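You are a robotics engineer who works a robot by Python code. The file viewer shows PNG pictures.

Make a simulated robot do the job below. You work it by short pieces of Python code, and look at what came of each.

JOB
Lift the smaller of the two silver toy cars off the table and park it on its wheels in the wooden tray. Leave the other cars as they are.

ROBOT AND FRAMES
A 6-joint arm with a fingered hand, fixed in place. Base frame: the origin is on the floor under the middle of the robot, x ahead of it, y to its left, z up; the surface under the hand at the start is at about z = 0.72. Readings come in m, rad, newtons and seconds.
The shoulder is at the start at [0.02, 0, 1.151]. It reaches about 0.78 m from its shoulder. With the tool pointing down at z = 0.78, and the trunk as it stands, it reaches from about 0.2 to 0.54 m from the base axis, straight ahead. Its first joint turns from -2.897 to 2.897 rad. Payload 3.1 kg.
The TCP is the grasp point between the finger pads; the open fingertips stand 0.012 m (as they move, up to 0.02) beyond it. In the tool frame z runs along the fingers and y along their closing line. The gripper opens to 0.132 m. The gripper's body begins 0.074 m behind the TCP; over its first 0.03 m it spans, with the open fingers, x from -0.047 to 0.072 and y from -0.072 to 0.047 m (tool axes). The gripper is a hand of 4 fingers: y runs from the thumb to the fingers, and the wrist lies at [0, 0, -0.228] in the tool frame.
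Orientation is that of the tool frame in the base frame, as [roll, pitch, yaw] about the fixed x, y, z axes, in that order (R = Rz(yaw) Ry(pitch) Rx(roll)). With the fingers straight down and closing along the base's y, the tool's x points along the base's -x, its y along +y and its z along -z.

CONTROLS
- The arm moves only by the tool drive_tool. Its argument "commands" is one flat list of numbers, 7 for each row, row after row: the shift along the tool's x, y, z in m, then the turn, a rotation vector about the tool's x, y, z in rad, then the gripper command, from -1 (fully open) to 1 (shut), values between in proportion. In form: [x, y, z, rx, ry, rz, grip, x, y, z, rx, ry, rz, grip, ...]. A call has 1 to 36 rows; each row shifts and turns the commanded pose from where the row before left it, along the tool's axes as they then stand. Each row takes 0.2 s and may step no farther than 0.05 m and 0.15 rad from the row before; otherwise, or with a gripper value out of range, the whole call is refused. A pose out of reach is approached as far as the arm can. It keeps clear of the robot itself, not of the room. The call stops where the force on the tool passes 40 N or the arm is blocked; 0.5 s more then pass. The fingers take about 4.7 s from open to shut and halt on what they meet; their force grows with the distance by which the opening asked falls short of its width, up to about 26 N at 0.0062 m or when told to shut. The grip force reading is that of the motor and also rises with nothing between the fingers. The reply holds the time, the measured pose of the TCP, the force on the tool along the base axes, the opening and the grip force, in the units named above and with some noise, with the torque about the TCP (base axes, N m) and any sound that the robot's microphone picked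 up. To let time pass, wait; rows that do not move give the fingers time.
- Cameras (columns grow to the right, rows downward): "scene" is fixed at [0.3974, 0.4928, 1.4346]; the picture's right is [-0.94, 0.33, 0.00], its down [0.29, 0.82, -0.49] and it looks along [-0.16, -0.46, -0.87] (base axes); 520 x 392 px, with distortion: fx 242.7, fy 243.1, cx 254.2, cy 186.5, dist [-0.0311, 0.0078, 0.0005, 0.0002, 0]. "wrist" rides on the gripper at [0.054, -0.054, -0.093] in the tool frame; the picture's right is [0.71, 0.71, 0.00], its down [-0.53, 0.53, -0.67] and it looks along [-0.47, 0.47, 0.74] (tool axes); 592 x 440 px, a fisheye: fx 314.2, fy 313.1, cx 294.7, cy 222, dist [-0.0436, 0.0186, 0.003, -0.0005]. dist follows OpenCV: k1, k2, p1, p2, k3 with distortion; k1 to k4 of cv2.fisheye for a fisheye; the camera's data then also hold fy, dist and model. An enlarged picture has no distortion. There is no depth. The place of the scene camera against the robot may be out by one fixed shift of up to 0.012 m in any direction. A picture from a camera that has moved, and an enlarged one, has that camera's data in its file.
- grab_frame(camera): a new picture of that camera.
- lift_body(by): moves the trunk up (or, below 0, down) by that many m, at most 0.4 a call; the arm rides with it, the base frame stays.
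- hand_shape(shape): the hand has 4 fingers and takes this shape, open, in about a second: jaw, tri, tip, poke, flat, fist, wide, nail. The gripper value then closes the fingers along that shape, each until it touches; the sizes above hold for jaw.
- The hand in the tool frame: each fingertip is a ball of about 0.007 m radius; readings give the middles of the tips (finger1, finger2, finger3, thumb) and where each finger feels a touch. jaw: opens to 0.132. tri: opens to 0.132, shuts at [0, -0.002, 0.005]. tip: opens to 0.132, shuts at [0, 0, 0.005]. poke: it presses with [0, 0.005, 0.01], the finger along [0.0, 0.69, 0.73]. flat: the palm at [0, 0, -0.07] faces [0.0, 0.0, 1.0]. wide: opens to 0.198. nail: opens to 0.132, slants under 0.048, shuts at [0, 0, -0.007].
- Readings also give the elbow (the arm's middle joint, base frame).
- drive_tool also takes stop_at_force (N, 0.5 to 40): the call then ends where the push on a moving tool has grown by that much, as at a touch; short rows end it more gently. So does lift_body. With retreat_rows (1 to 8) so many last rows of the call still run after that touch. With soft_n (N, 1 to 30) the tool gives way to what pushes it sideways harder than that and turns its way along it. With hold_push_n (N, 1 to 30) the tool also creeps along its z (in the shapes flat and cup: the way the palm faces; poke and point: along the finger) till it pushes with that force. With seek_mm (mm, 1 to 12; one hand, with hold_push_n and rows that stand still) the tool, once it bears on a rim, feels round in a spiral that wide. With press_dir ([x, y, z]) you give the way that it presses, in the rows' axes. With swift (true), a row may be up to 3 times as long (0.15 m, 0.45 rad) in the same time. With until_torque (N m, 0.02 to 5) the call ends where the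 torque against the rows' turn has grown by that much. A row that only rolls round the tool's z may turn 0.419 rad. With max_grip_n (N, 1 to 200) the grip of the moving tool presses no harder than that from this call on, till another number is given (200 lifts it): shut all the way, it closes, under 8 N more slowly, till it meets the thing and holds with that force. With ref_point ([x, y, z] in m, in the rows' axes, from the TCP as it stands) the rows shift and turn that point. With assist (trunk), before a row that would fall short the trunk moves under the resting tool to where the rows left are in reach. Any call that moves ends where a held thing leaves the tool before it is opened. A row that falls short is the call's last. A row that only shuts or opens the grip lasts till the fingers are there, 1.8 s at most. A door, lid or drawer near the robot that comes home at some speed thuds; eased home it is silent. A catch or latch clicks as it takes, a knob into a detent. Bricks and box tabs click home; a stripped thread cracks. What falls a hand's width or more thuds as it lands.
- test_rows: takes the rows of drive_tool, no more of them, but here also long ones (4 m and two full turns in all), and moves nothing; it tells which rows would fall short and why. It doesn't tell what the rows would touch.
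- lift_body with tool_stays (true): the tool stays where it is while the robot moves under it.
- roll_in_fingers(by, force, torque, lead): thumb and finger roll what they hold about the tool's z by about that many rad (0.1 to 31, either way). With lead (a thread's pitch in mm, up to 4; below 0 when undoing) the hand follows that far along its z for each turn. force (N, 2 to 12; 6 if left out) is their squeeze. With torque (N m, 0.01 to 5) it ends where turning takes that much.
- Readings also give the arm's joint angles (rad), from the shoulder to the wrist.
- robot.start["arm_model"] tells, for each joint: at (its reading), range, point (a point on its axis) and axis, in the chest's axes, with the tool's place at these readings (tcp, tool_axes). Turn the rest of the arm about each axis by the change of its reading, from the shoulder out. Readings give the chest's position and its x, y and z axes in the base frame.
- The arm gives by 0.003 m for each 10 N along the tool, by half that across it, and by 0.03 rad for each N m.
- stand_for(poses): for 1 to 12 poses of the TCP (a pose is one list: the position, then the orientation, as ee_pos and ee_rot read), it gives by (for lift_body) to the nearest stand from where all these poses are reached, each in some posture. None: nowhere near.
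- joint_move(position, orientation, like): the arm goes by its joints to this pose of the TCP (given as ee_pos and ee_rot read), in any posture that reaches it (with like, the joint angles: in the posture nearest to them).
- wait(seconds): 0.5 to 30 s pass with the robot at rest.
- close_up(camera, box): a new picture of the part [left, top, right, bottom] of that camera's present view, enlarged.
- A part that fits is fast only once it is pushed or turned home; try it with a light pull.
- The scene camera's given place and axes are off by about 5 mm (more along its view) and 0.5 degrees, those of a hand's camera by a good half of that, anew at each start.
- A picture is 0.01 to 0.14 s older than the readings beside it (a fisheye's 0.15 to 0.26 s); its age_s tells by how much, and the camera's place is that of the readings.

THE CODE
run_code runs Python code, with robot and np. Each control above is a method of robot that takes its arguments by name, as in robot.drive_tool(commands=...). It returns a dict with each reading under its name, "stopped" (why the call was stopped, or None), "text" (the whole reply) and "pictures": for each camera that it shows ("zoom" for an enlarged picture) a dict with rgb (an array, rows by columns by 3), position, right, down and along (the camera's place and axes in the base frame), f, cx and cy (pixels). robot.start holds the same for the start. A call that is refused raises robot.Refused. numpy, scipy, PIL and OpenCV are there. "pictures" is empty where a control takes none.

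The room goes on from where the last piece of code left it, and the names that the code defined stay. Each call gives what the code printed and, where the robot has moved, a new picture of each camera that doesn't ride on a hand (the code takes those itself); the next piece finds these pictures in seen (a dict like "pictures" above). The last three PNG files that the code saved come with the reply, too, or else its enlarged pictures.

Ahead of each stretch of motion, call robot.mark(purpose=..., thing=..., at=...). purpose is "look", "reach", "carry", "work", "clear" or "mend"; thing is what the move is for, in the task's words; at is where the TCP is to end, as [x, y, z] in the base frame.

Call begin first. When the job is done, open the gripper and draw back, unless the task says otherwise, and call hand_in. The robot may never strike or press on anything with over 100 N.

Request:
begin()

```text
The code runs in /workdir/runs/start0.
t: 0.0
ee_pos: [-0.0105, 0.417, 0.9175]
ee_rot: [-3.139, 0.0, 3.141]
ft_force: [0.2, -0.7, 0.0]
wrist_torque: [0.0, 0.01, 0.01]
width: 0.132
grasp_force: 0.0
shape: jaw
fingertips: [[0.0715, 0.0002, 0.0053], [0.0003, 0.0722, 0.0049], [-0.0721, 0.001, 0.0057], [0.0, -0.0724, 0.0047]]
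joint angles: [-1.642, 0.752, 0.0, 1.674, 0.0, 0.716, 0.072]
elbow: [0.0023, 0.2107, 1.3292]
trunk travel left (down, up): [-0.276, 0.109]
chest position: [-0.0013, 0.0017, 1.1502]
chest axes: [[1.0, -0.0002, 0.0], [0.0002, 1.0, -0.002], [0.0, 0.002, 1.0]]
at 0 s; pictures: scene
```

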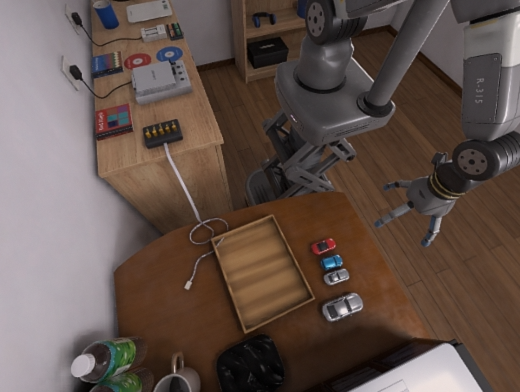

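```python
print(robot.start.keys())
for k,v in robot.start.items():
    if k not in('pictures',): print(k, v)
print({k:v for k,v in robot.start['pictures']['scene'].items() if k!='rgb'})
z1=robot.close_up(camera='scene', box=[290,225,390,330])
z2=robot.close_up(camera='scene', box=[195,200,385,345])
print({k:v for k,v in z1['pictures']['zoom'].items() if k!='rgb'})
print(z1['pictures']['zoom']['rgb'].shape)
```

```text
dict_keys(['stopped', 'text', 't', 'ee_pos', 'ee_rot', 'ft_force', 'wrist_torque', 'width', 'grasp_force', 'shape', 'fingertips', 'joint angles', 'elbow', 'trunk travel left (down, up)', 'chest position', 'chest axes', 'pictures', 'arm_model'])
stopped None
text t: 0.0
ee_pos: [-0.0105, 0.417, 0.9175]
ee_rot: [-3.139, 0.0, 3.141]
ft_force: [0.2, -0.7, 0.0]
wrist_torque: [0.0, 0.01, 0.01]
width: 0.132
grasp_force: 0.0
shape: jaw
fingertips: [[0.0715, 0.0002, 0.0053], [0.0003, 0.0722, 0.0049], [-0.0721, 0.001, 0.0057], [0.0, -0.0724, 0.0047]]
joint angles: [-1.642, 0.752, 0.0, 1.674, 0.0, 0.716, 0.072]
elbow: [0.0023, 0.2107, 1.3292]
trunk travel left (down, up): [-0.276, 0.109]
chest position: [-0.0013, 0.0017, 1.1502]
chest axes: [[1.0, -0.0002, 0.0], [0.0002, 1.0, -0.002], [0.0, 0.002, 1.0]]
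t 0.0
ee_pos [-0.0105, 0.417, 0.9175]
ee_rot [-3.139, 0.0, 3.141]
ft_force [0.2, -0.7, 0.0]
wrist_torque [0.0, 0.01, 0.01]
width 0.132
grasp_force 0.0
shape jaw
fingertips [[0.0715, 0.0002, 0.0053], [0.0003, 0.0722, 0.0049], [-0.0721, 0.001, 0.0057], [0.0, -0.0724, 0.0047]]
joint angles [-1.642, 0.752, 0.0, 1.674, 0.0, 0.716, 0.072]
elbow [0.0023, 0.2107, 1.3292]
trunk travel left (down, up) [-0.276, 0.109]
chest position [-0.0013, 0.0017, 1.1502]
chest axes [[1.0, -0.0002, 0.0], [0.0002, 1.0, -0.002], [0.0, 0.002, 1.0]]
arm_model {'at': [-1.64253, 0.75241, 0.0, 1.67325, -0.00017, 0.71489, 0.07208], 'range': [[-2.86234, 2.86234], [-1.46608, 2.05949], [0.0, 0.0], [0.03491, 2.56563], [-2.86234, 2.86234], [-2.00713, 2.00713], [-3.00197, 3.00197]], 'point': [[0.02, -0.002, -0.1504], [0.02, -0.0023, 0.0007], [0.0159, 0.0538, 0.061], [0.0048, 0.2091, 0.1787], [-0.0011, 0.2911, 0.1357], [-0.0097, 0.4117, -0.0028], [-0.0097, 0.4119, -0.0728]], 'axis': [[0.0, 0.002, -1.0], [-0.9974, -0.0716, -0.0002], [0.0, 0.0, 0.0], [-0.9974, -0.0716, -0.0002], [-0.047, 0.6561, -0.7532], [-0.9974, -0.0718, -0.0003], [0.0001, 0.003, -1.0]], 'slides': [False, False, False, False, False, False, False], 'tcp': [-0.0097, 0.4124, -0.2307], 'tool_axes': [[-1.0, 0.0002, -0.0001], [0.0002, 1.0, 0.003], [0.0001, 0.003, -1.0]]}
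{'position': array([0.3974, 0.4928, 1.4346]), 'right': array([-0.9424,  0.3344,  0.    ]), 'down': array([ 0.2917,  0.8221, -0.4889]), 'along': array([-0.1635, -0.4608, -0.8723]), 'f': 242.7, 'cx': 254.2, 'cy': 186.5, 'fy': 243.1, 'dist': array([-0.0311,  0.0078,  0.0005,  0.0002,  0.    ]), 'model': 'radial', 'age_s': 0.096}
{'position': array([0.3974, 0.4928, 1.4346]), 'right': array([-0.9424,  0.3344,  0.    ]), 'down': array([ 0.2917,  0.8221, -0.4889]), 'along': array([-0.1635, -0.4608, -0.8723]), 'f': 887.1, 'cx': -58.0, 'cy': -140.7, 'age_s': 0.096}
(392, 520, 3)
at 0 s; pictures: 002_zoom.png, 003_zoom.png
```

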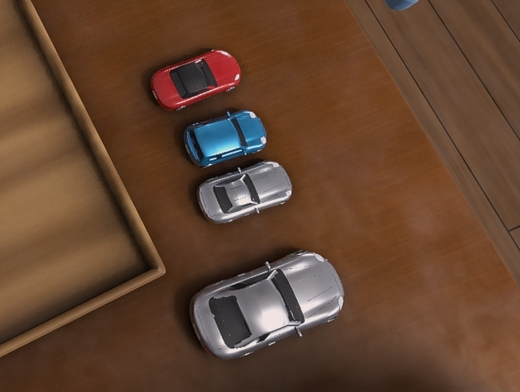

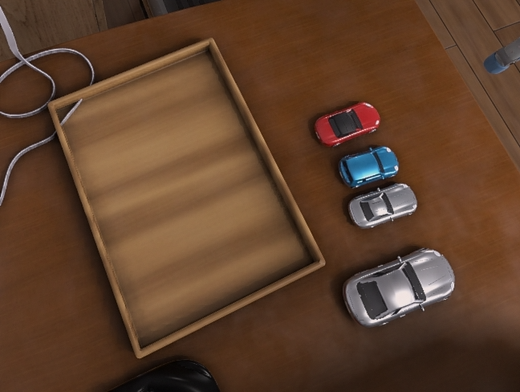

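```python
import cv2
from PIL import Image
from scipy.spatial.transform import Rotation as Rot
def ray(p,u,v):
    fx=p['f']; fy=p.get('fy',fx)
    if 'dist' in p and p.get('dist') is not None:
        K=np.array([[fx,0,p['cx']],[0,fy,p['cy']],[0,0,1.]])
        pt=np.array([[[u,v]]],float)
        if p['model']=='radial': x,y=cv2.undistortPoints(pt,K,np.array(p['dist']))[0,0]
        else: x,y=cv2.fisheye.undistortPoints(pt,K,np.array(p['dist']))[0,0]
    else:
        x=(u-p['cx'])/fx; y=(v-p['cy'])/fy
    d=np.array(p['along'])+x*np.array(p['right'])+y*np.array(p['down'])
    return np.array(p['position']),d/np.linalg.norm(d)
def hit(p,u,v,z):
    o,d=ray(p,u,v); return o+d*(z-o[2])/d[2]
def save(p,n,s=1):
    im=Image.fromarray(np.asarray(p['rgb']).astype('uint8'))
    if s!=1: im=im.resize((im.width*s,im.height*s),Image.LANCZOS)
    im.save(n)
p2=z2['pictures']['zoom']
for n,(u,v),z in [('tray',(211,40),.75),('tray',(50,103),.75),('tray',(138,356),.75),('tray',(324,263),.75),('red',(347,123),.735),('blue',(368,166),.735),('s',(383,205),.735),('big',(400,287),.74)]:
    print(n,hit(p2,u,v,z).round(4))
z3=robot.close_up(camera='scene', box=[305,245,365,295]); p3=z3['pictures']['zoom']
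print({k:v for k,v in p3.items() if k!='rgb'})
save(p3,'a.png',2)
w=robot.grab_frame(camera='wrist'); pw0=w['pictures']['wrist']; save(pw0,'w.png',2)
print({k:v for k,v in pw0.items() if k!='rgb'})
```

```text
tray [0.2505 0.2432 0.75  ]
tray [0.4426 0.2532 0.75  ]
tray [0.4269 0.5083 0.75  ]
tray [0.2331 0.4955 0.75  ]
red [0.1431 0.3783 0.735 ]
blue [0.1435 0.4268 0.735 ]
s [0.1478 0.4669 0.735 ]
big [0.171 0.539 0.74 ]
{'position': array([0.3974, 0.4928, 1.4346]), 'right': array([-0.9424,  0.3344,  0.    ]), 'down': array([ 0.2917,  0.8221, -0.4889]), 'along': array([-0.1635, -0.4608, -0.8723]), 'f': 1866.7, 'cx': -366.7, 'cy': -450.6, 'age_s': 0.096}
{'position': array([-0.0641,  0.3619,  1.0103]), 'right': array([-0.7064,  0.7079, -0.0026]), 'down': array([0.5264, 0.5276, 0.6667]), 'along': array([ 0.4732,  0.4696, -0.7453]), 'f': 314.2, 'cx': 294.7, 'cy': 222.0, 'fy': 313.1, 'dist': array([-0.0436,  0.0186,  0.003 , -0.0005]), 'model': 'fisheye', 'age_s': 0.177}
at 0 s; pictures: a.png, w.png
```

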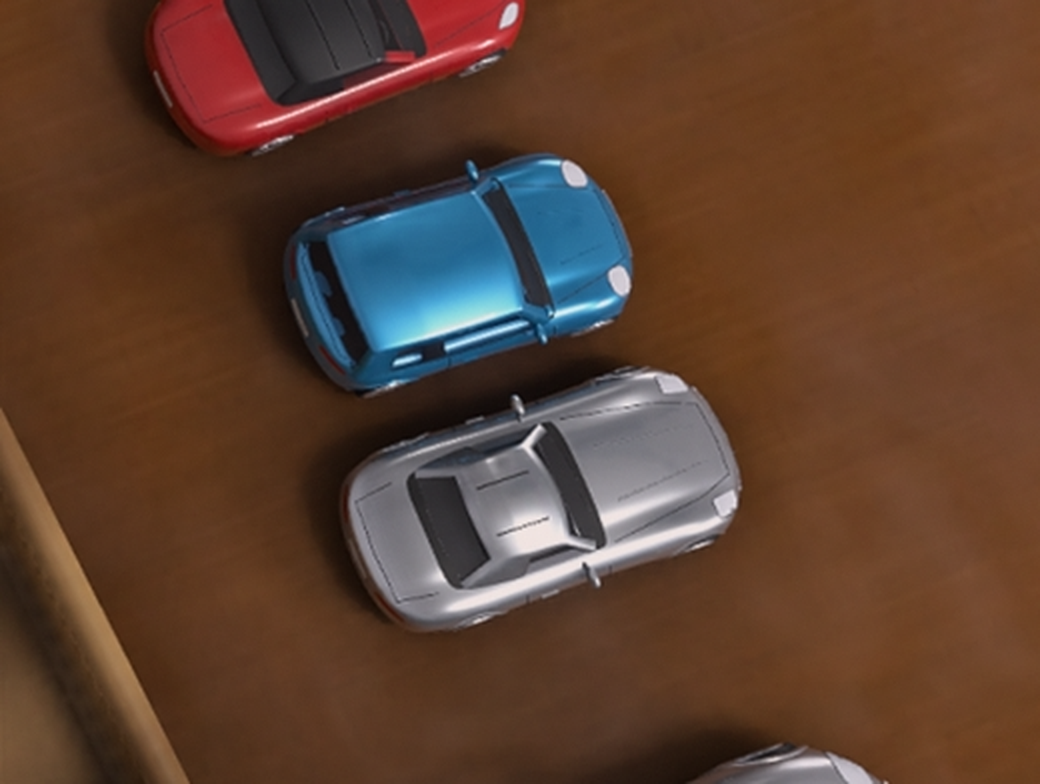

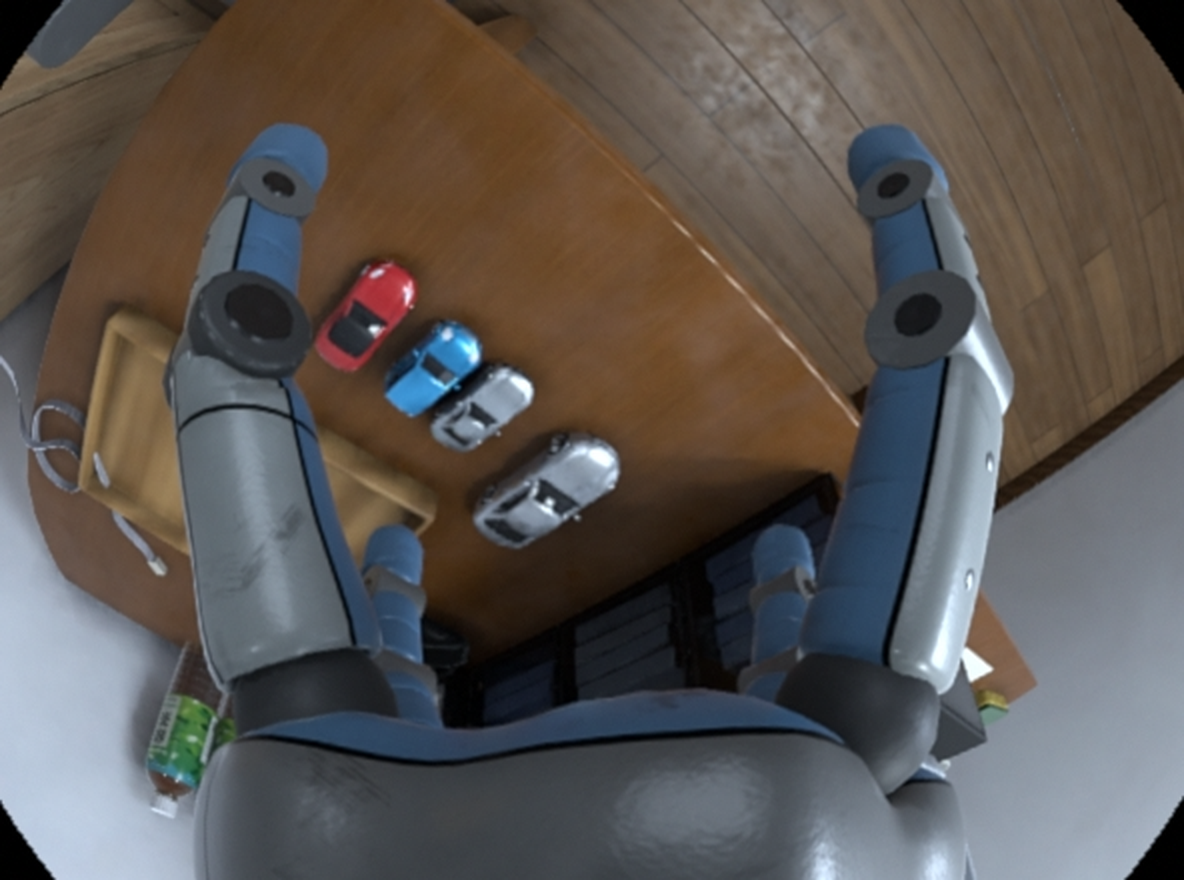

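```python
z4=robot.close_up(camera='wrist', box=[150,120,320,285]); p4=z4['pictures']['zoom']
print({k:v for k,v in p4.items() if k!='rgb'}, p4['rgb'].shape)
save(p4,'b.png',2)
z5=robot.close_up(camera='wrist', box=[185,155,285,230]); p5=z5['pictures']['zoom']
print({k:v for k,v in p5.items() if k!='rgb'}, p5['rgb'].shape)
save(p5,'c.png',2)
for n,(u,v),z in [('rear',(358,556),.73),('front',(730,440),.73),('sideN',(500,415),.73),('sideS',(560,592),.73),('blueS',(480,362),.725)]:
    print(n,hit(p3,u/2,v/2,z).round(4))
```

```text
{'position': array([-0.0641,  0.3619,  1.0103]), 'right': array([-0.7064,  0.7079, -0.0026]), 'down': array([0.5264, 0.5276, 0.6667]), 'along': array([ 0.4732,  0.4696, -0.7453]), 'f': 972.9, 'cx': 510.1, 'cy': 368.0, 'age_s': 0.177} (592, 592, 3)
{'position': array([-0.0641,  0.3619,  1.0103]), 'right': array([-0.7064,  0.7079, -0.0026]), 'down': array([0.5264, 0.5276, 0.6667]), 'along': array([ 0.4732,  0.4696, -0.7453]), 'f': 1729.9, 'cx': 645.1, 'cy': 470.4, 'age_s': 0.177} (592, 592, 3)
rear [0.1819 0.4649 0.73  ]
front [0.1096 0.4697 0.73  ]
sideN [0.1465 0.452  0.73  ]
sideS [0.1511 0.4821 0.73  ]
blueS [0.1436 0.4422 0.725 ]
at 0 s; pictures: b.png, c.png
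```

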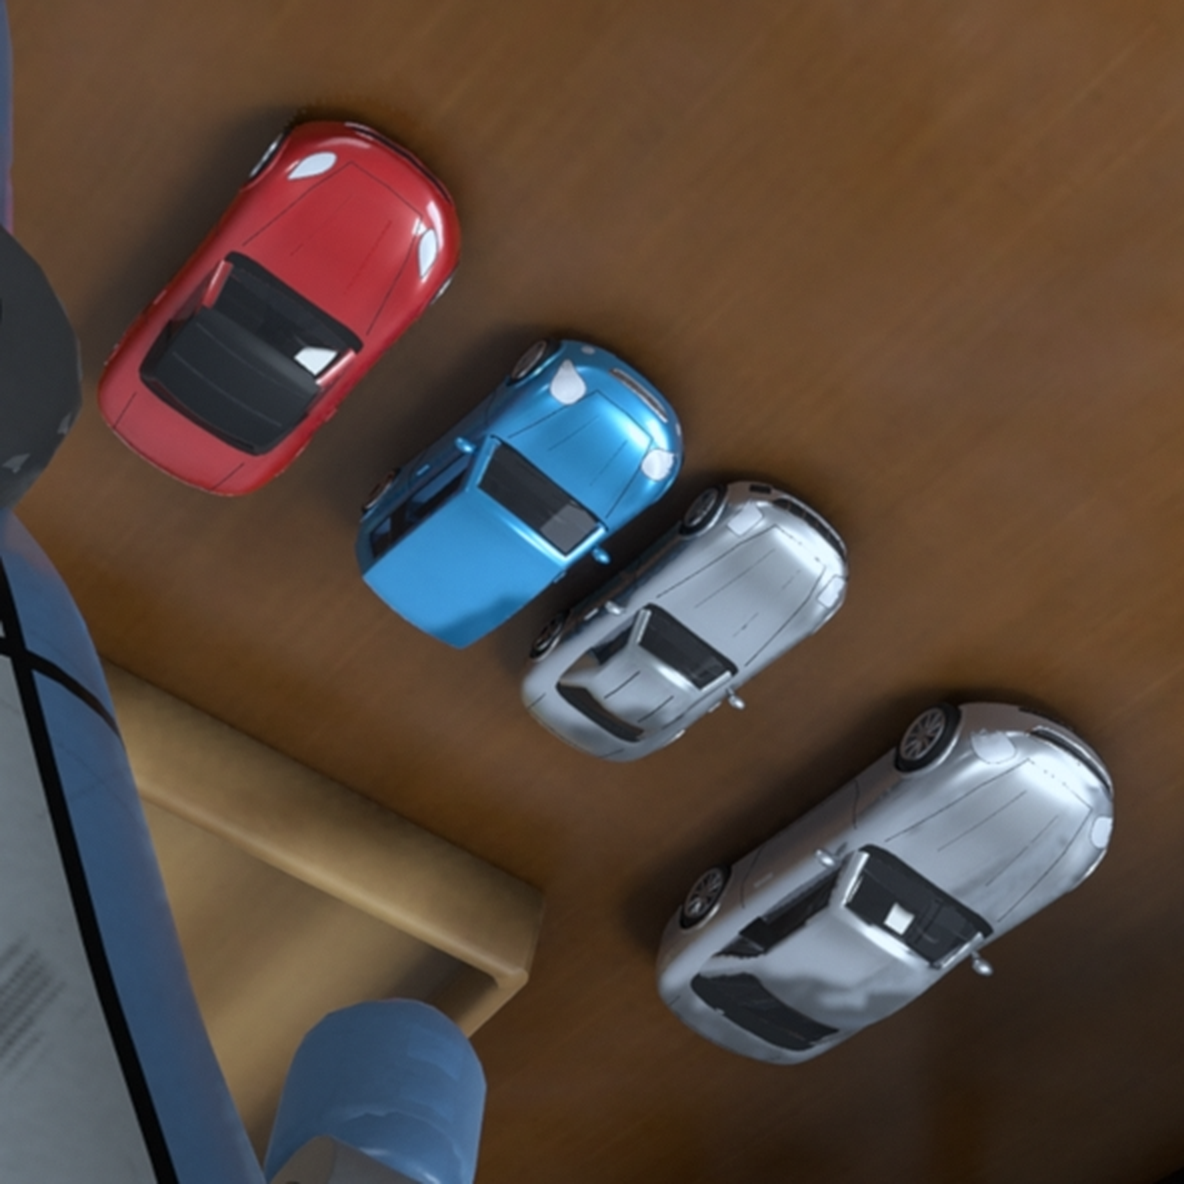

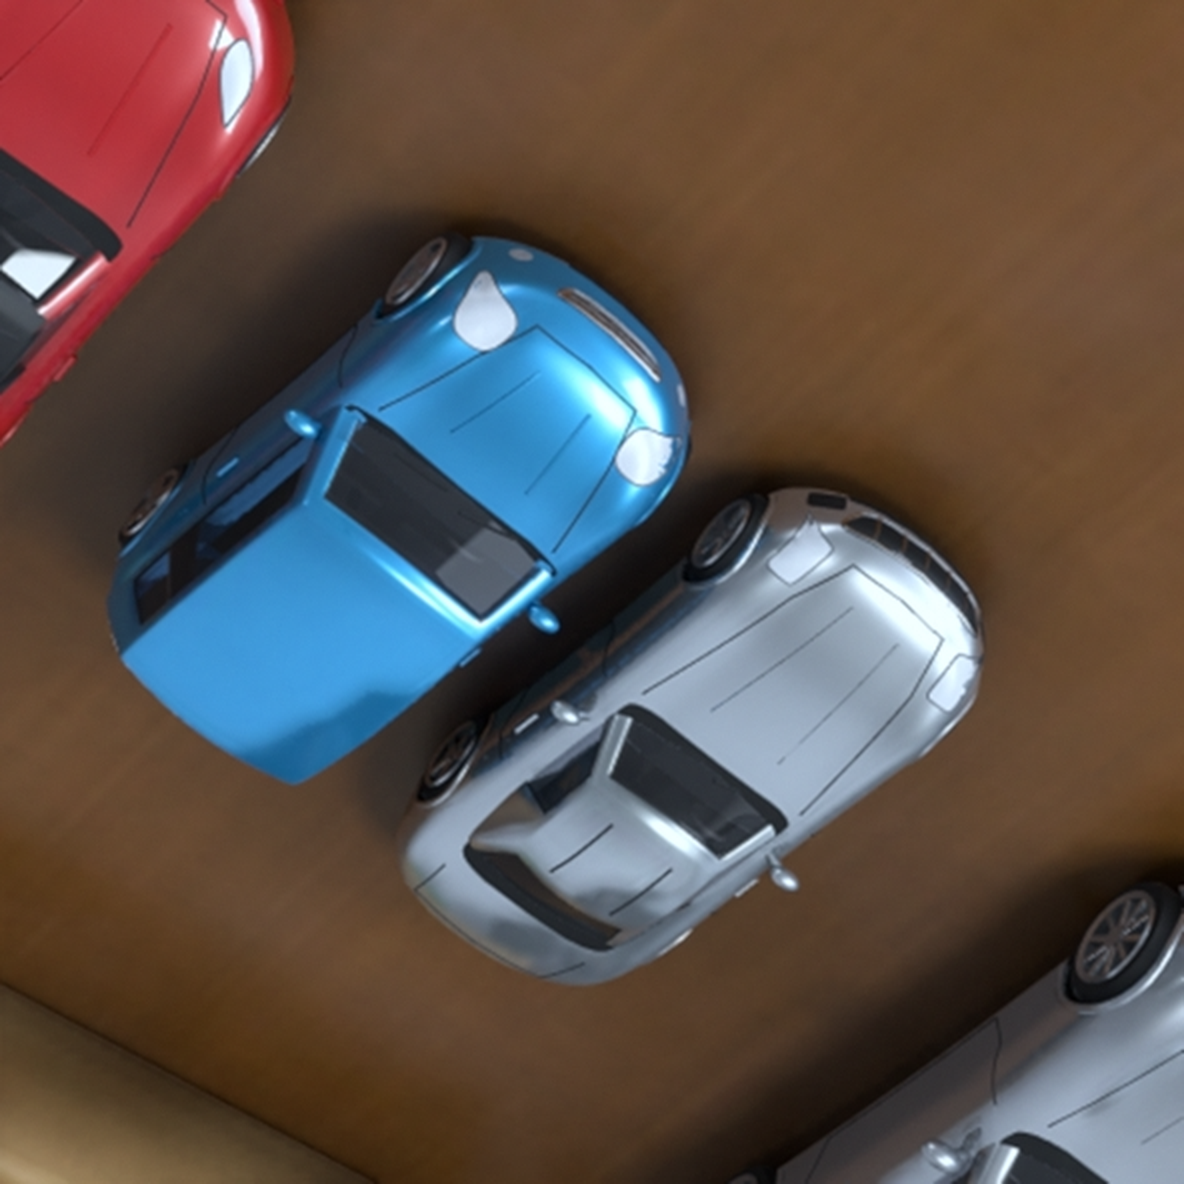

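```python
def tri(obs):
    A=np.zeros((3,3));b=np.zeros(3);rs=[]
    for p,u,v in obs:
        o,d=ray(p,(u+.5)/2-.5,(v+.5)/2-.5); M=np.eye(3)-np.outer(d,d); A+=M;b+=M@o;rs.append((o,M))
    x=np.linalg.solve(A,b)
    return x,[np.linalg.norm(M@(x-o)) for o,M in rs]
F={'mirA':((517,405),(567,713)),'mirB':((592,574),(785,877)),'r1f':((528,473),(611,826)),'r1r':((477,487),(552,871)),'r2f':((549,518),(671,870)),'r2r':((498,534),(611,914)),'hoodA':((702,402),(853,566)),'hoodB':((729,474),(943,641)),'hlA':((672,384),(800,557)),'hlB':((725,504),(953,684)),'bhA':((574,174),(485,318)),'bhB':((619,280),(645,457))}
for k,(a,c) in F.items():
    x,r=tri([(p3,*a),(p5,*c)]); print(k,x.round(4),np.round(r,4))
p1=z1['pictures']['zoom']
G={'traycorner':((162,271),(522,978)),'bigmirA':((268,265),(825,857)),'bigmirB':((299,333),(983,966)),'redhl':((237,77),(428,252))}
for k,(a,c) in G.items():
    x,r=tri([(p1,a[0]*2,a[1]*2),(p4,*c)]); print(k,x.round(4),np.round(r,4))
z6=robot.close_up(camera='scene', box=[200,240,520,392]); save(z6['pictures']['zoom'],'a.png',2)
```

```text
mirA [0.1424 0.4568 0.7347] [0.0055 0.0055]
mirB [0.1436 0.4863 0.7349] [0.0054 0.0054]
r1f [0.1477 0.4676 0.739 ] [0.0052 0.0052]
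r1r [0.1572 0.4669 0.7386] [0.0055 0.0055]
r2f [0.1479 0.4755 0.7392] [0.0052 0.0052]
r2r [0.1576 0.475  0.7387] [0.0053 0.0053]
hoodA [0.1096 0.4669 0.7321] [0.0051 0.0051]
hoodB [0.1108 0.4794 0.7313] [0.0053 0.0053]
hlA [0.1129 0.4625 0.7315] [0.0053 0.0053]
hlB [0.1141 0.4836 0.7314] [0.0053 0.0053]
bhA [0.1119 0.4239 0.7327] [0.0056 0.0056]
bhB [0.1134 0.4436 0.7331] [0.0057 0.0057]
traycorner [0.2301 0.5002 0.7411] [0.0057 0.0057]
bigmirA [0.1571 0.5211 0.7422] [0.0051 0.0051]
bigmirB [0.1583 0.5656 0.7419] [0.0047 0.0047]
redhl [0.1086 0.3936 0.7311] [0.0061 0.0061]
at 0 s; pictures: a.png
```

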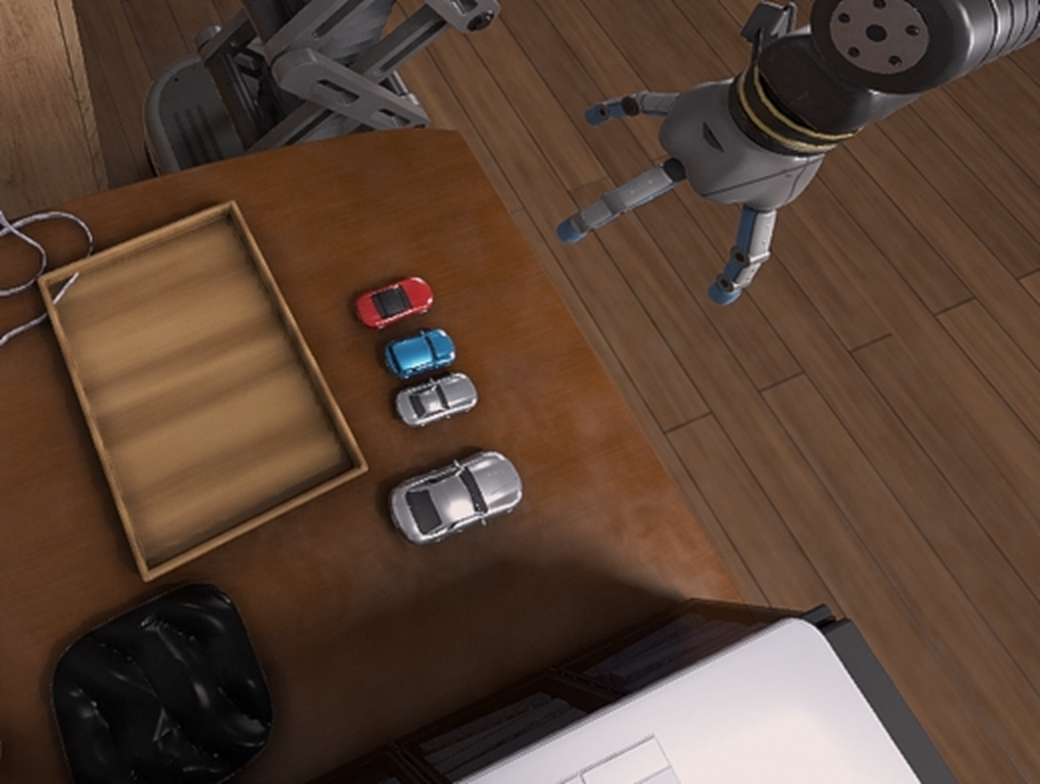

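```python
p6=z6['pictures']['zoom']
print('drawer base',hit(p6,345,300,.72).round(3), hit(pw0,413,237,.72).round(3), hit(pw0,235,335,.72).round(3))
for k,(a,c) in F.items():
    x,r=tri([(p3,*a),(p5,*c)]); print(k,hit(p5,c[0]/2,c[1]/2,x[2]).round(4))
robot.mark(purpose='reach',thing='smaller silver toy car',at=[0.143,0.476,0.735])
r=robot.hand_shape(shape='tip'); print(r['text'])
w=robot.grab_frame(camera='wrist'); save(w['pictures']['wrist'],'w.png',2)
z=robot.close_up(camera='scene', box=[355,150,495,270]); save(z['pictures']['zoom'],'a.png',2)
```

```text
drawer base [0.028 0.666 0.72 ] [0.025 0.679 0.72 ] [0.423 0.677 0.72 ]
mirA [0.1407 0.4621 0.7347]
mirB [0.142  0.4916 0.7349]
r1f [0.1462 0.4727 0.739 ]
r1r [0.1556 0.4722 0.7386]
r2f [0.1464 0.4806 0.7392]
r2r [0.156  0.4802 0.7387]
hoodA [0.108  0.4719 0.7321]
hoodB [0.1091 0.4845 0.7313]
hlA [0.1112 0.4677 0.7315]
hlB [0.1125 0.4888 0.7314]
bhA [0.1102 0.4293 0.7327]
bhB [0.1117 0.4492 0.7331]
t: 0.9
ee_pos: [-0.0109, 0.4171, 0.9174]
ee_rot: [-3.139, 0.0, 3.141]
ft_force: [0.3, 0.0, 0.0]
wrist_torque: [0.01, -0.01, -0.01]
width: 0.1321
grasp_force: 0.0
shape: tip
fingertips: [[0.0938, -0.0006, -0.008], [0.0003, 0.0722, 0.0049], [-0.0938, 0.0002, -0.0078], [0.0, -0.0724, 0.0047]]
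joint angles: [-1.644, 0.754, 0.0, 1.672, 0.0, 0.717, 0.073]
elbow: [0.0023, 0.2107, 1.3292]
trunk travel left (down, up): [-0.276, 0.109]
chest position: [-0.0013, 0.0017, 1.1502]
chest axes: [[1.0, 0.0, 0.0], [0.0, 1.0, -0.002], [0.0, 0.002, 1.0]]
at 1 s; pictures: scene, w.png, a.png
```

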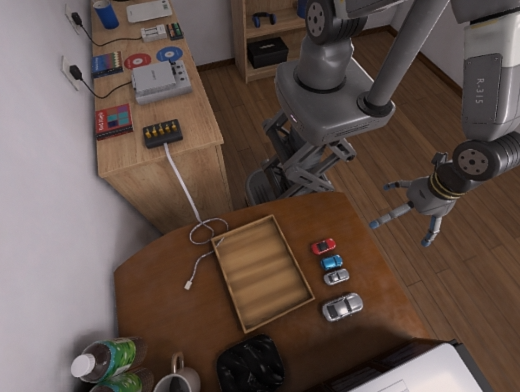

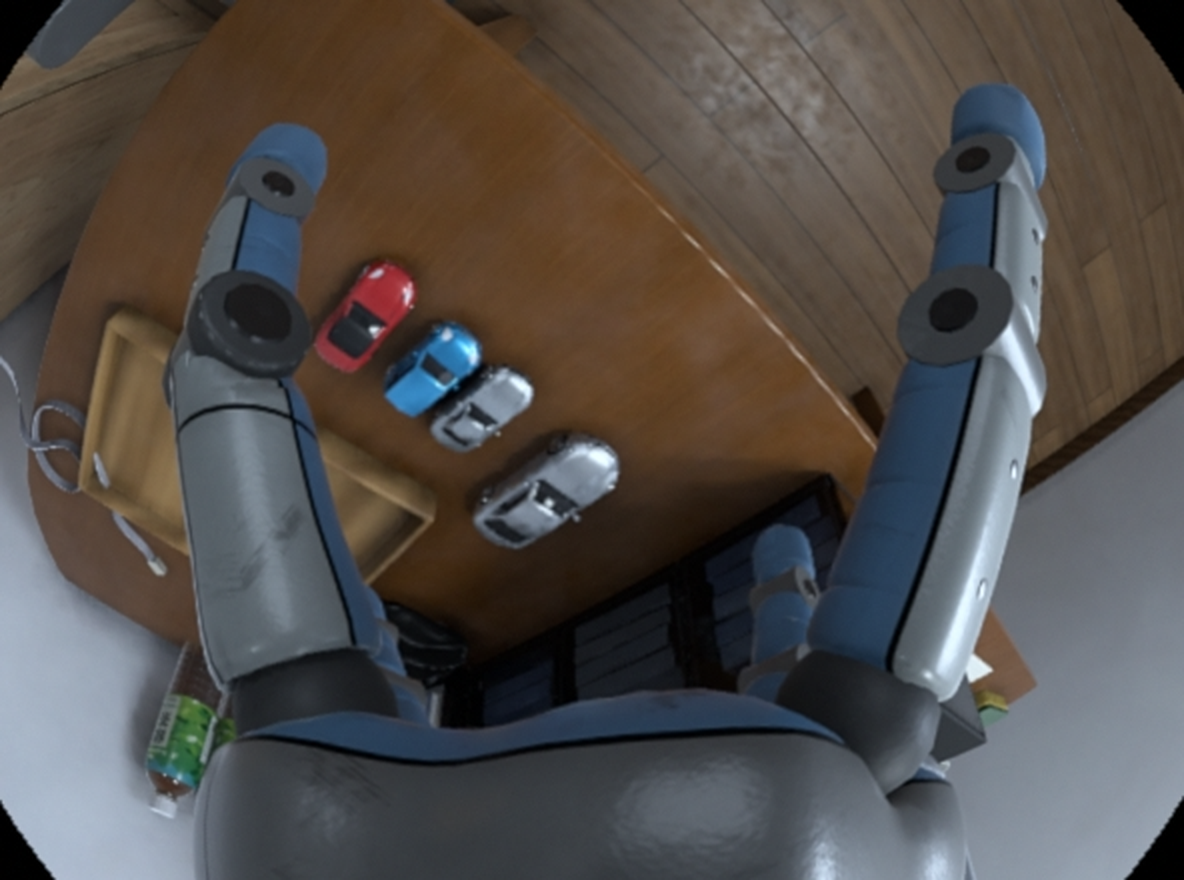

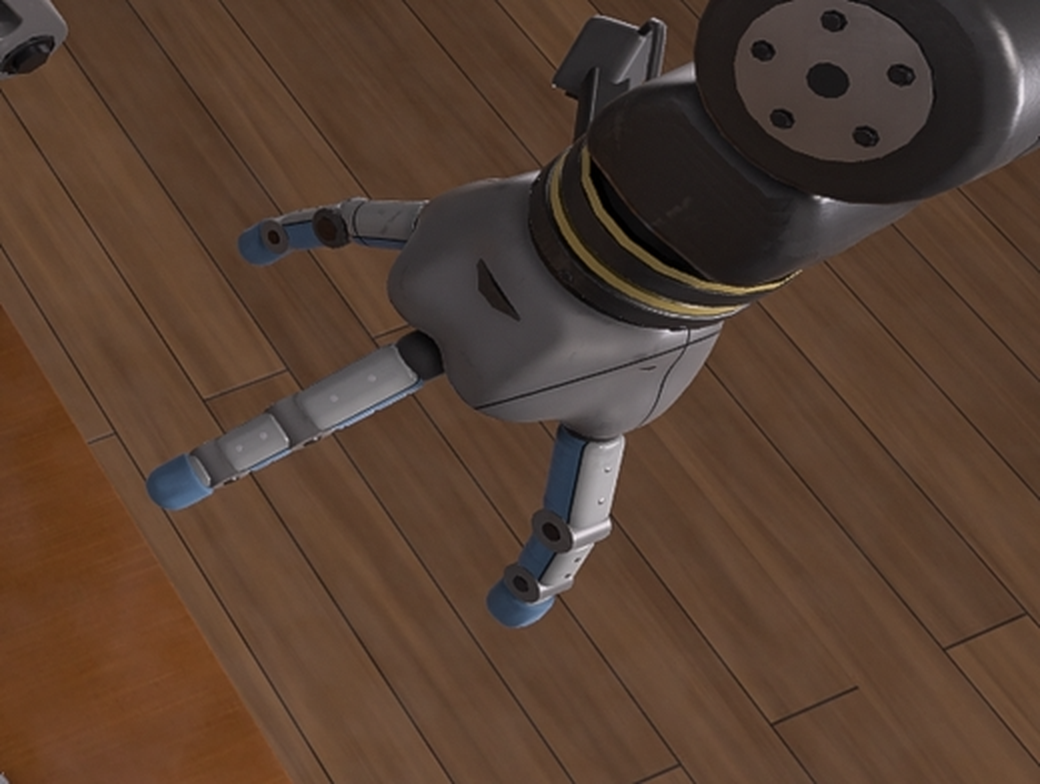

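```python
from scipy.spatial.transform import Slerp
def pose(r): return np.array(r['ee_pos']),Rot.from_euler('xyz',r['ee_rot'])
def Rdown(a):
    y=np.array([np.cos(a),np.sin(a),0]);z=np.array([0,0,-1.]);x=np.cross(y,z)
    return Rot.from_matrix(np.c_[x,y,z])
def gval(w): return 1-2*w/0.132
def rows_from(p0,R0,wps):
    out=[]
    for p,R,g in wps:
        d=R0.inv().apply(p-p0); rv=(R0.inv()*R).as_rotvec()
        assert np.linalg.norm(d)<=.05 and np.linalg.norm(rv)<=.15,(d,rv)
        out+= [*map(float,d),*map(float,rv),float(g)]; p0,R0=p,R
    return out
def ease(n,k=3):
    v=np.array([min(1,(i+1)/(k+1),(n-i)/(k+1)) for i in range(n)]); return np.minimum(np.cumsum(v)/v.sum(),1)
def bez(P,t):
    P=[np.array(p,float) for p in P]
    while len(P)>1: P=[(1-t)*a+t*b for a,b in zip(P,P[1:])]
    return P[0]
p0,R0=pose(r); R1=Rdown(np.radians(-2.7)); ph=np.array([0.139,0.477,0.80])
S=Slerp([0,1],Rot.concatenate([R0,R1]))
wps=[(bez([p0,[0.139,0.477,0.89],ph],t),S(t),-1+t*(gval(.092)+1)) for t in ease(15)]
rows=rows_from(p0,R0,wps)
tt=robot.test_rows(commands=rows+[0,0,.06,0,0,0,0]); print(tt['text'])
print(robot.stand_for(poses=[[0.139,0.477,0.738,*R1.as_euler('xyz')],[0.33,0.385,0.745,*R1.as_euler('xyz')],[0.33,0.385,0.85,*R1.as_euler('xyz')]])['text'])
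```

```text
every row is in reach
fingertips at the last pose, as now bent (base frame): [[0.144, 0.569, 0.75], [0.212, 0.472, 0.737], [0.136, 0.381, 0.749], [0.067, 0.479, 0.737]]
by: -0.1
at 1 s; pictures: scene
```

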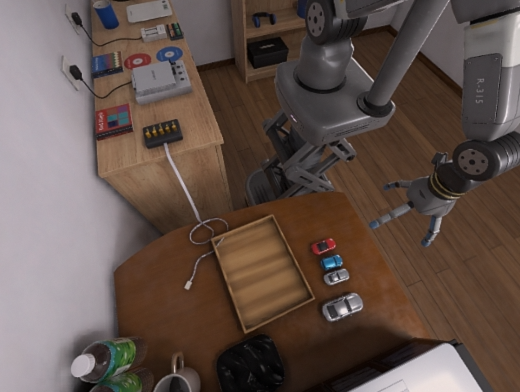

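```python
def long_rows(p0,R0,wps):
    out=[]
    for p,R,g in wps:
        p=np.array(p,float)
        out+= [*map(float,R0.inv().apply(p-p0)),*map(float,(R0.inv()*R).as_rotvec()),float(g)]; p0,R0=p,R
    return out
for q in ([0.139,0.477,0.735],[0.33,0.385,0.74],[0.32,0.38,0.74],[0.315,0.37,0.74]):
    print(q,robot.stand_for(poses=[[*q,*R1.as_euler('xyz')]])['text'])
    print(robot.test_rows(commands=rows+long_rows(ph,R1,[([q[0],q[1],.82],R1,0),(q,R1,0)]))['text'])
```

```text
[0.139, 0.477, 0.735] by: -0.2
every row is in reach
fingertips at the last pose, as now bent (base frame): [[0.144, 0.569, 0.745], [0.212, 0.472, 0.732], [0.136, 0.382, 0.744], [0.067, 0.479, 0.732]]
[0.33, 0.385, 0.74] by: -0.2
every row is in reach
fingertips at the last pose, as now bent (base frame): [[0.335, 0.477, 0.75], [0.403, 0.38, 0.736], [0.327, 0.29, 0.749], [0.258, 0.387, 0.736]]
[0.32, 0.38, 0.74] by: -0.2
every row is in reach
fingertips at the last pose, as now bent (base frame): [[0.326, 0.472, 0.75], [0.393, 0.375, 0.736], [0.317, 0.285, 0.749], [0.248, 0.382, 0.736]]
[0.315, 0.37, 0.74] by: -0.2
every row is in reach
fingertips at the last pose, as now bent (base frame): [[0.32, 0.462, 0.749], [0.388, 0.365, 0.736], [0.312, 0.275, 0.749], [0.243, 0.372, 0.736]]
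at 1 s; pictures: scene
```

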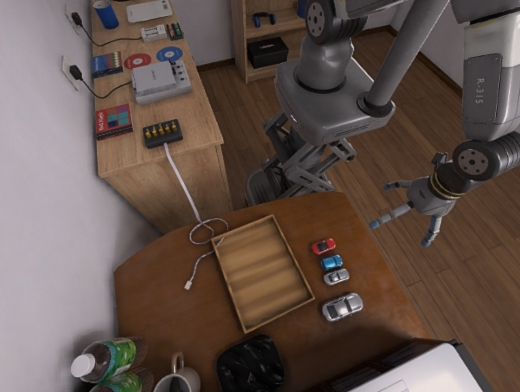

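```python
robot.mark(purpose='reach',thing='smaller silver toy car',at=[0.139,0.477,0.80])
r=robot.drive_tool(commands=rows); print(r['text'])
w=robot.grab_frame(camera='wrist'); pw1=w['pictures']['wrist']; save(pw1,'w.png',2)
print(w['text'])
```

```text
t: 5.0
ee_pos: [0.1406, 0.4752, 0.8025]
ee_rot: [3.141, -0.006, 1.525]
ft_force: [-0.3, 0.2, -0.4]
wrist_torque: [0.02, -0.01, 0.04]
width: 0.0923
grasp_force: 0.0
shape: tip
fingertips: [[0.0948, -0.0002, -0.0078], [0.0, 0.0529, 0.0048], [-0.095, -0.0003, -0.0079], [-0.0003, -0.053, 0.0045]]
joint angles: [-1.323, 1.276, 0.0, 1.082, 0.0, 0.775, 1.367]
elbow: [0.0847, 0.2631, 1.2017]
joints allow a turn about the tool's z of: [1.571, -4.363]
trunk travel left (down, up): [-0.276, 0.109]
chest position: [-0.0008, 0.0019, 1.1502]
chest axes: [[1.0, 0.0, -0.0005], [0.0, 1.0, -0.0021], [0.0005, 0.0021, 1.0]]
taken
at 5 s; pictures: scene, w.png
```

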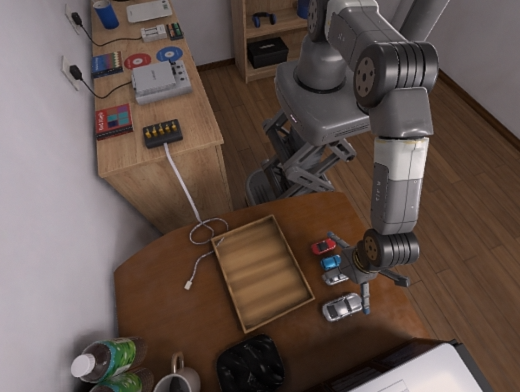

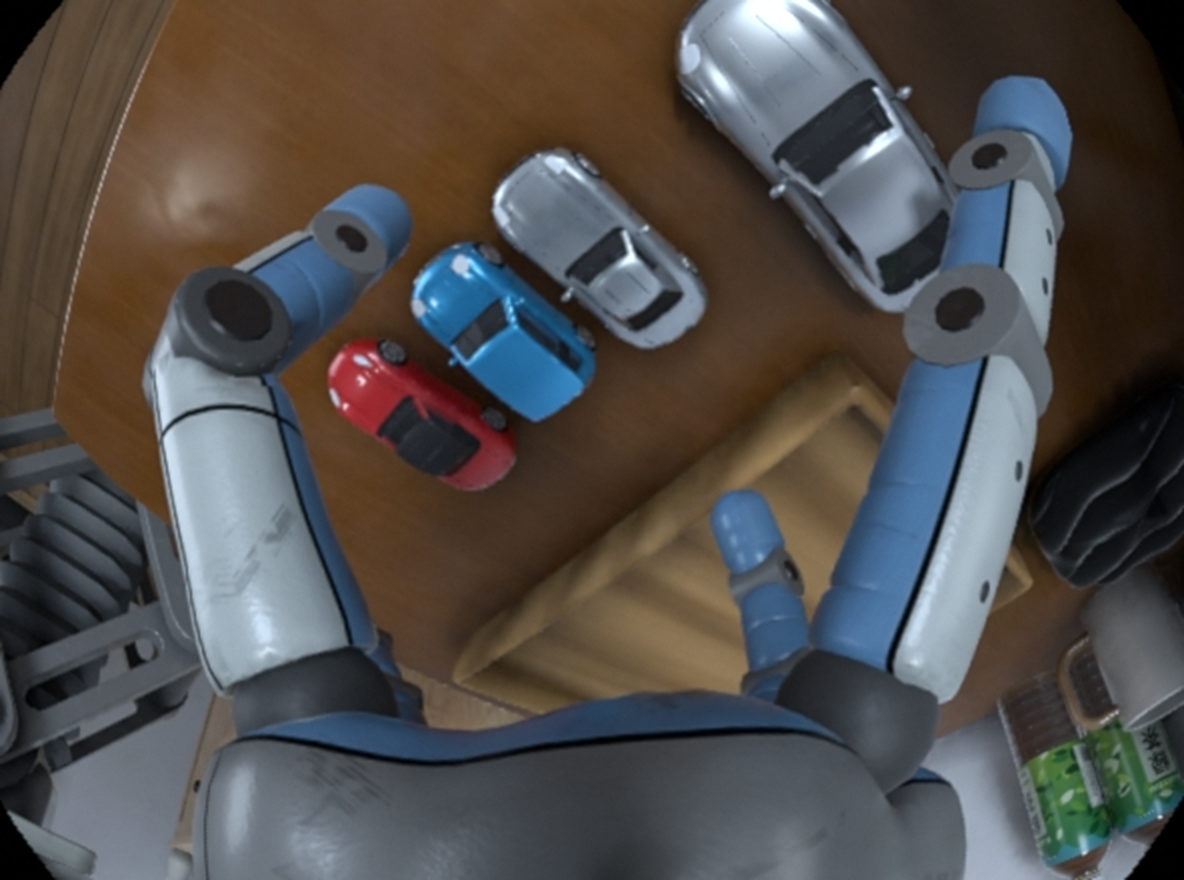

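```python
q1=robot.close_up(camera='wrist', box=[235,60,365,190])['pictures']['zoom']; save(q1,'a.png',2)
q2=robot.close_up(camera='wrist', box=[155,112,305,255])['pictures']['zoom']; save(q2,'b.png',2)
q3=robot.close_up(camera='wrist', box=[325,0,490,165])['pictures']['zoom']; save(q3,'c.png',2)
for q in (q1,q2,q3): print({k:v for k,v in q.items() if k!='rgb'})
```

```text
{'position': array([0.0888, 0.532 , 0.8942]), 'right': array([0.7391, 0.6736, 0.0054]), 'down': array([ 0.4993, -0.5532,  0.6668]), 'along': array([ 0.4522, -0.4901, -0.7452]), 'f': 1217.9, 'cx': 271.6, 'cy': 716.9, 'age_s': 0.164}
{'position': array([0.0888, 0.532 , 0.8942]), 'right': array([0.7391, 0.6736, 0.0054]), 'down': array([ 0.4993, -0.5532,  0.6668]), 'along': array([ 0.4522, -0.4901, -0.7452]), 'f': 1093.3, 'cx': 554.2, 'cy': 452.4, 'age_s': 0.164}
{'position': array([0.0888, 0.532 , 0.8942]), 'right': array([0.7391, 0.6736, 0.0054]), 'down': array([ 0.4993, -0.5532,  0.6668]), 'along': array([ 0.4522, -0.4901, -0.7452]), 'f': 658.2, 'cx': -49.3, 'cy': 713.5, 'age_s': 0.164}
at 5 s; pictures: a.png, b.png, c.png
```

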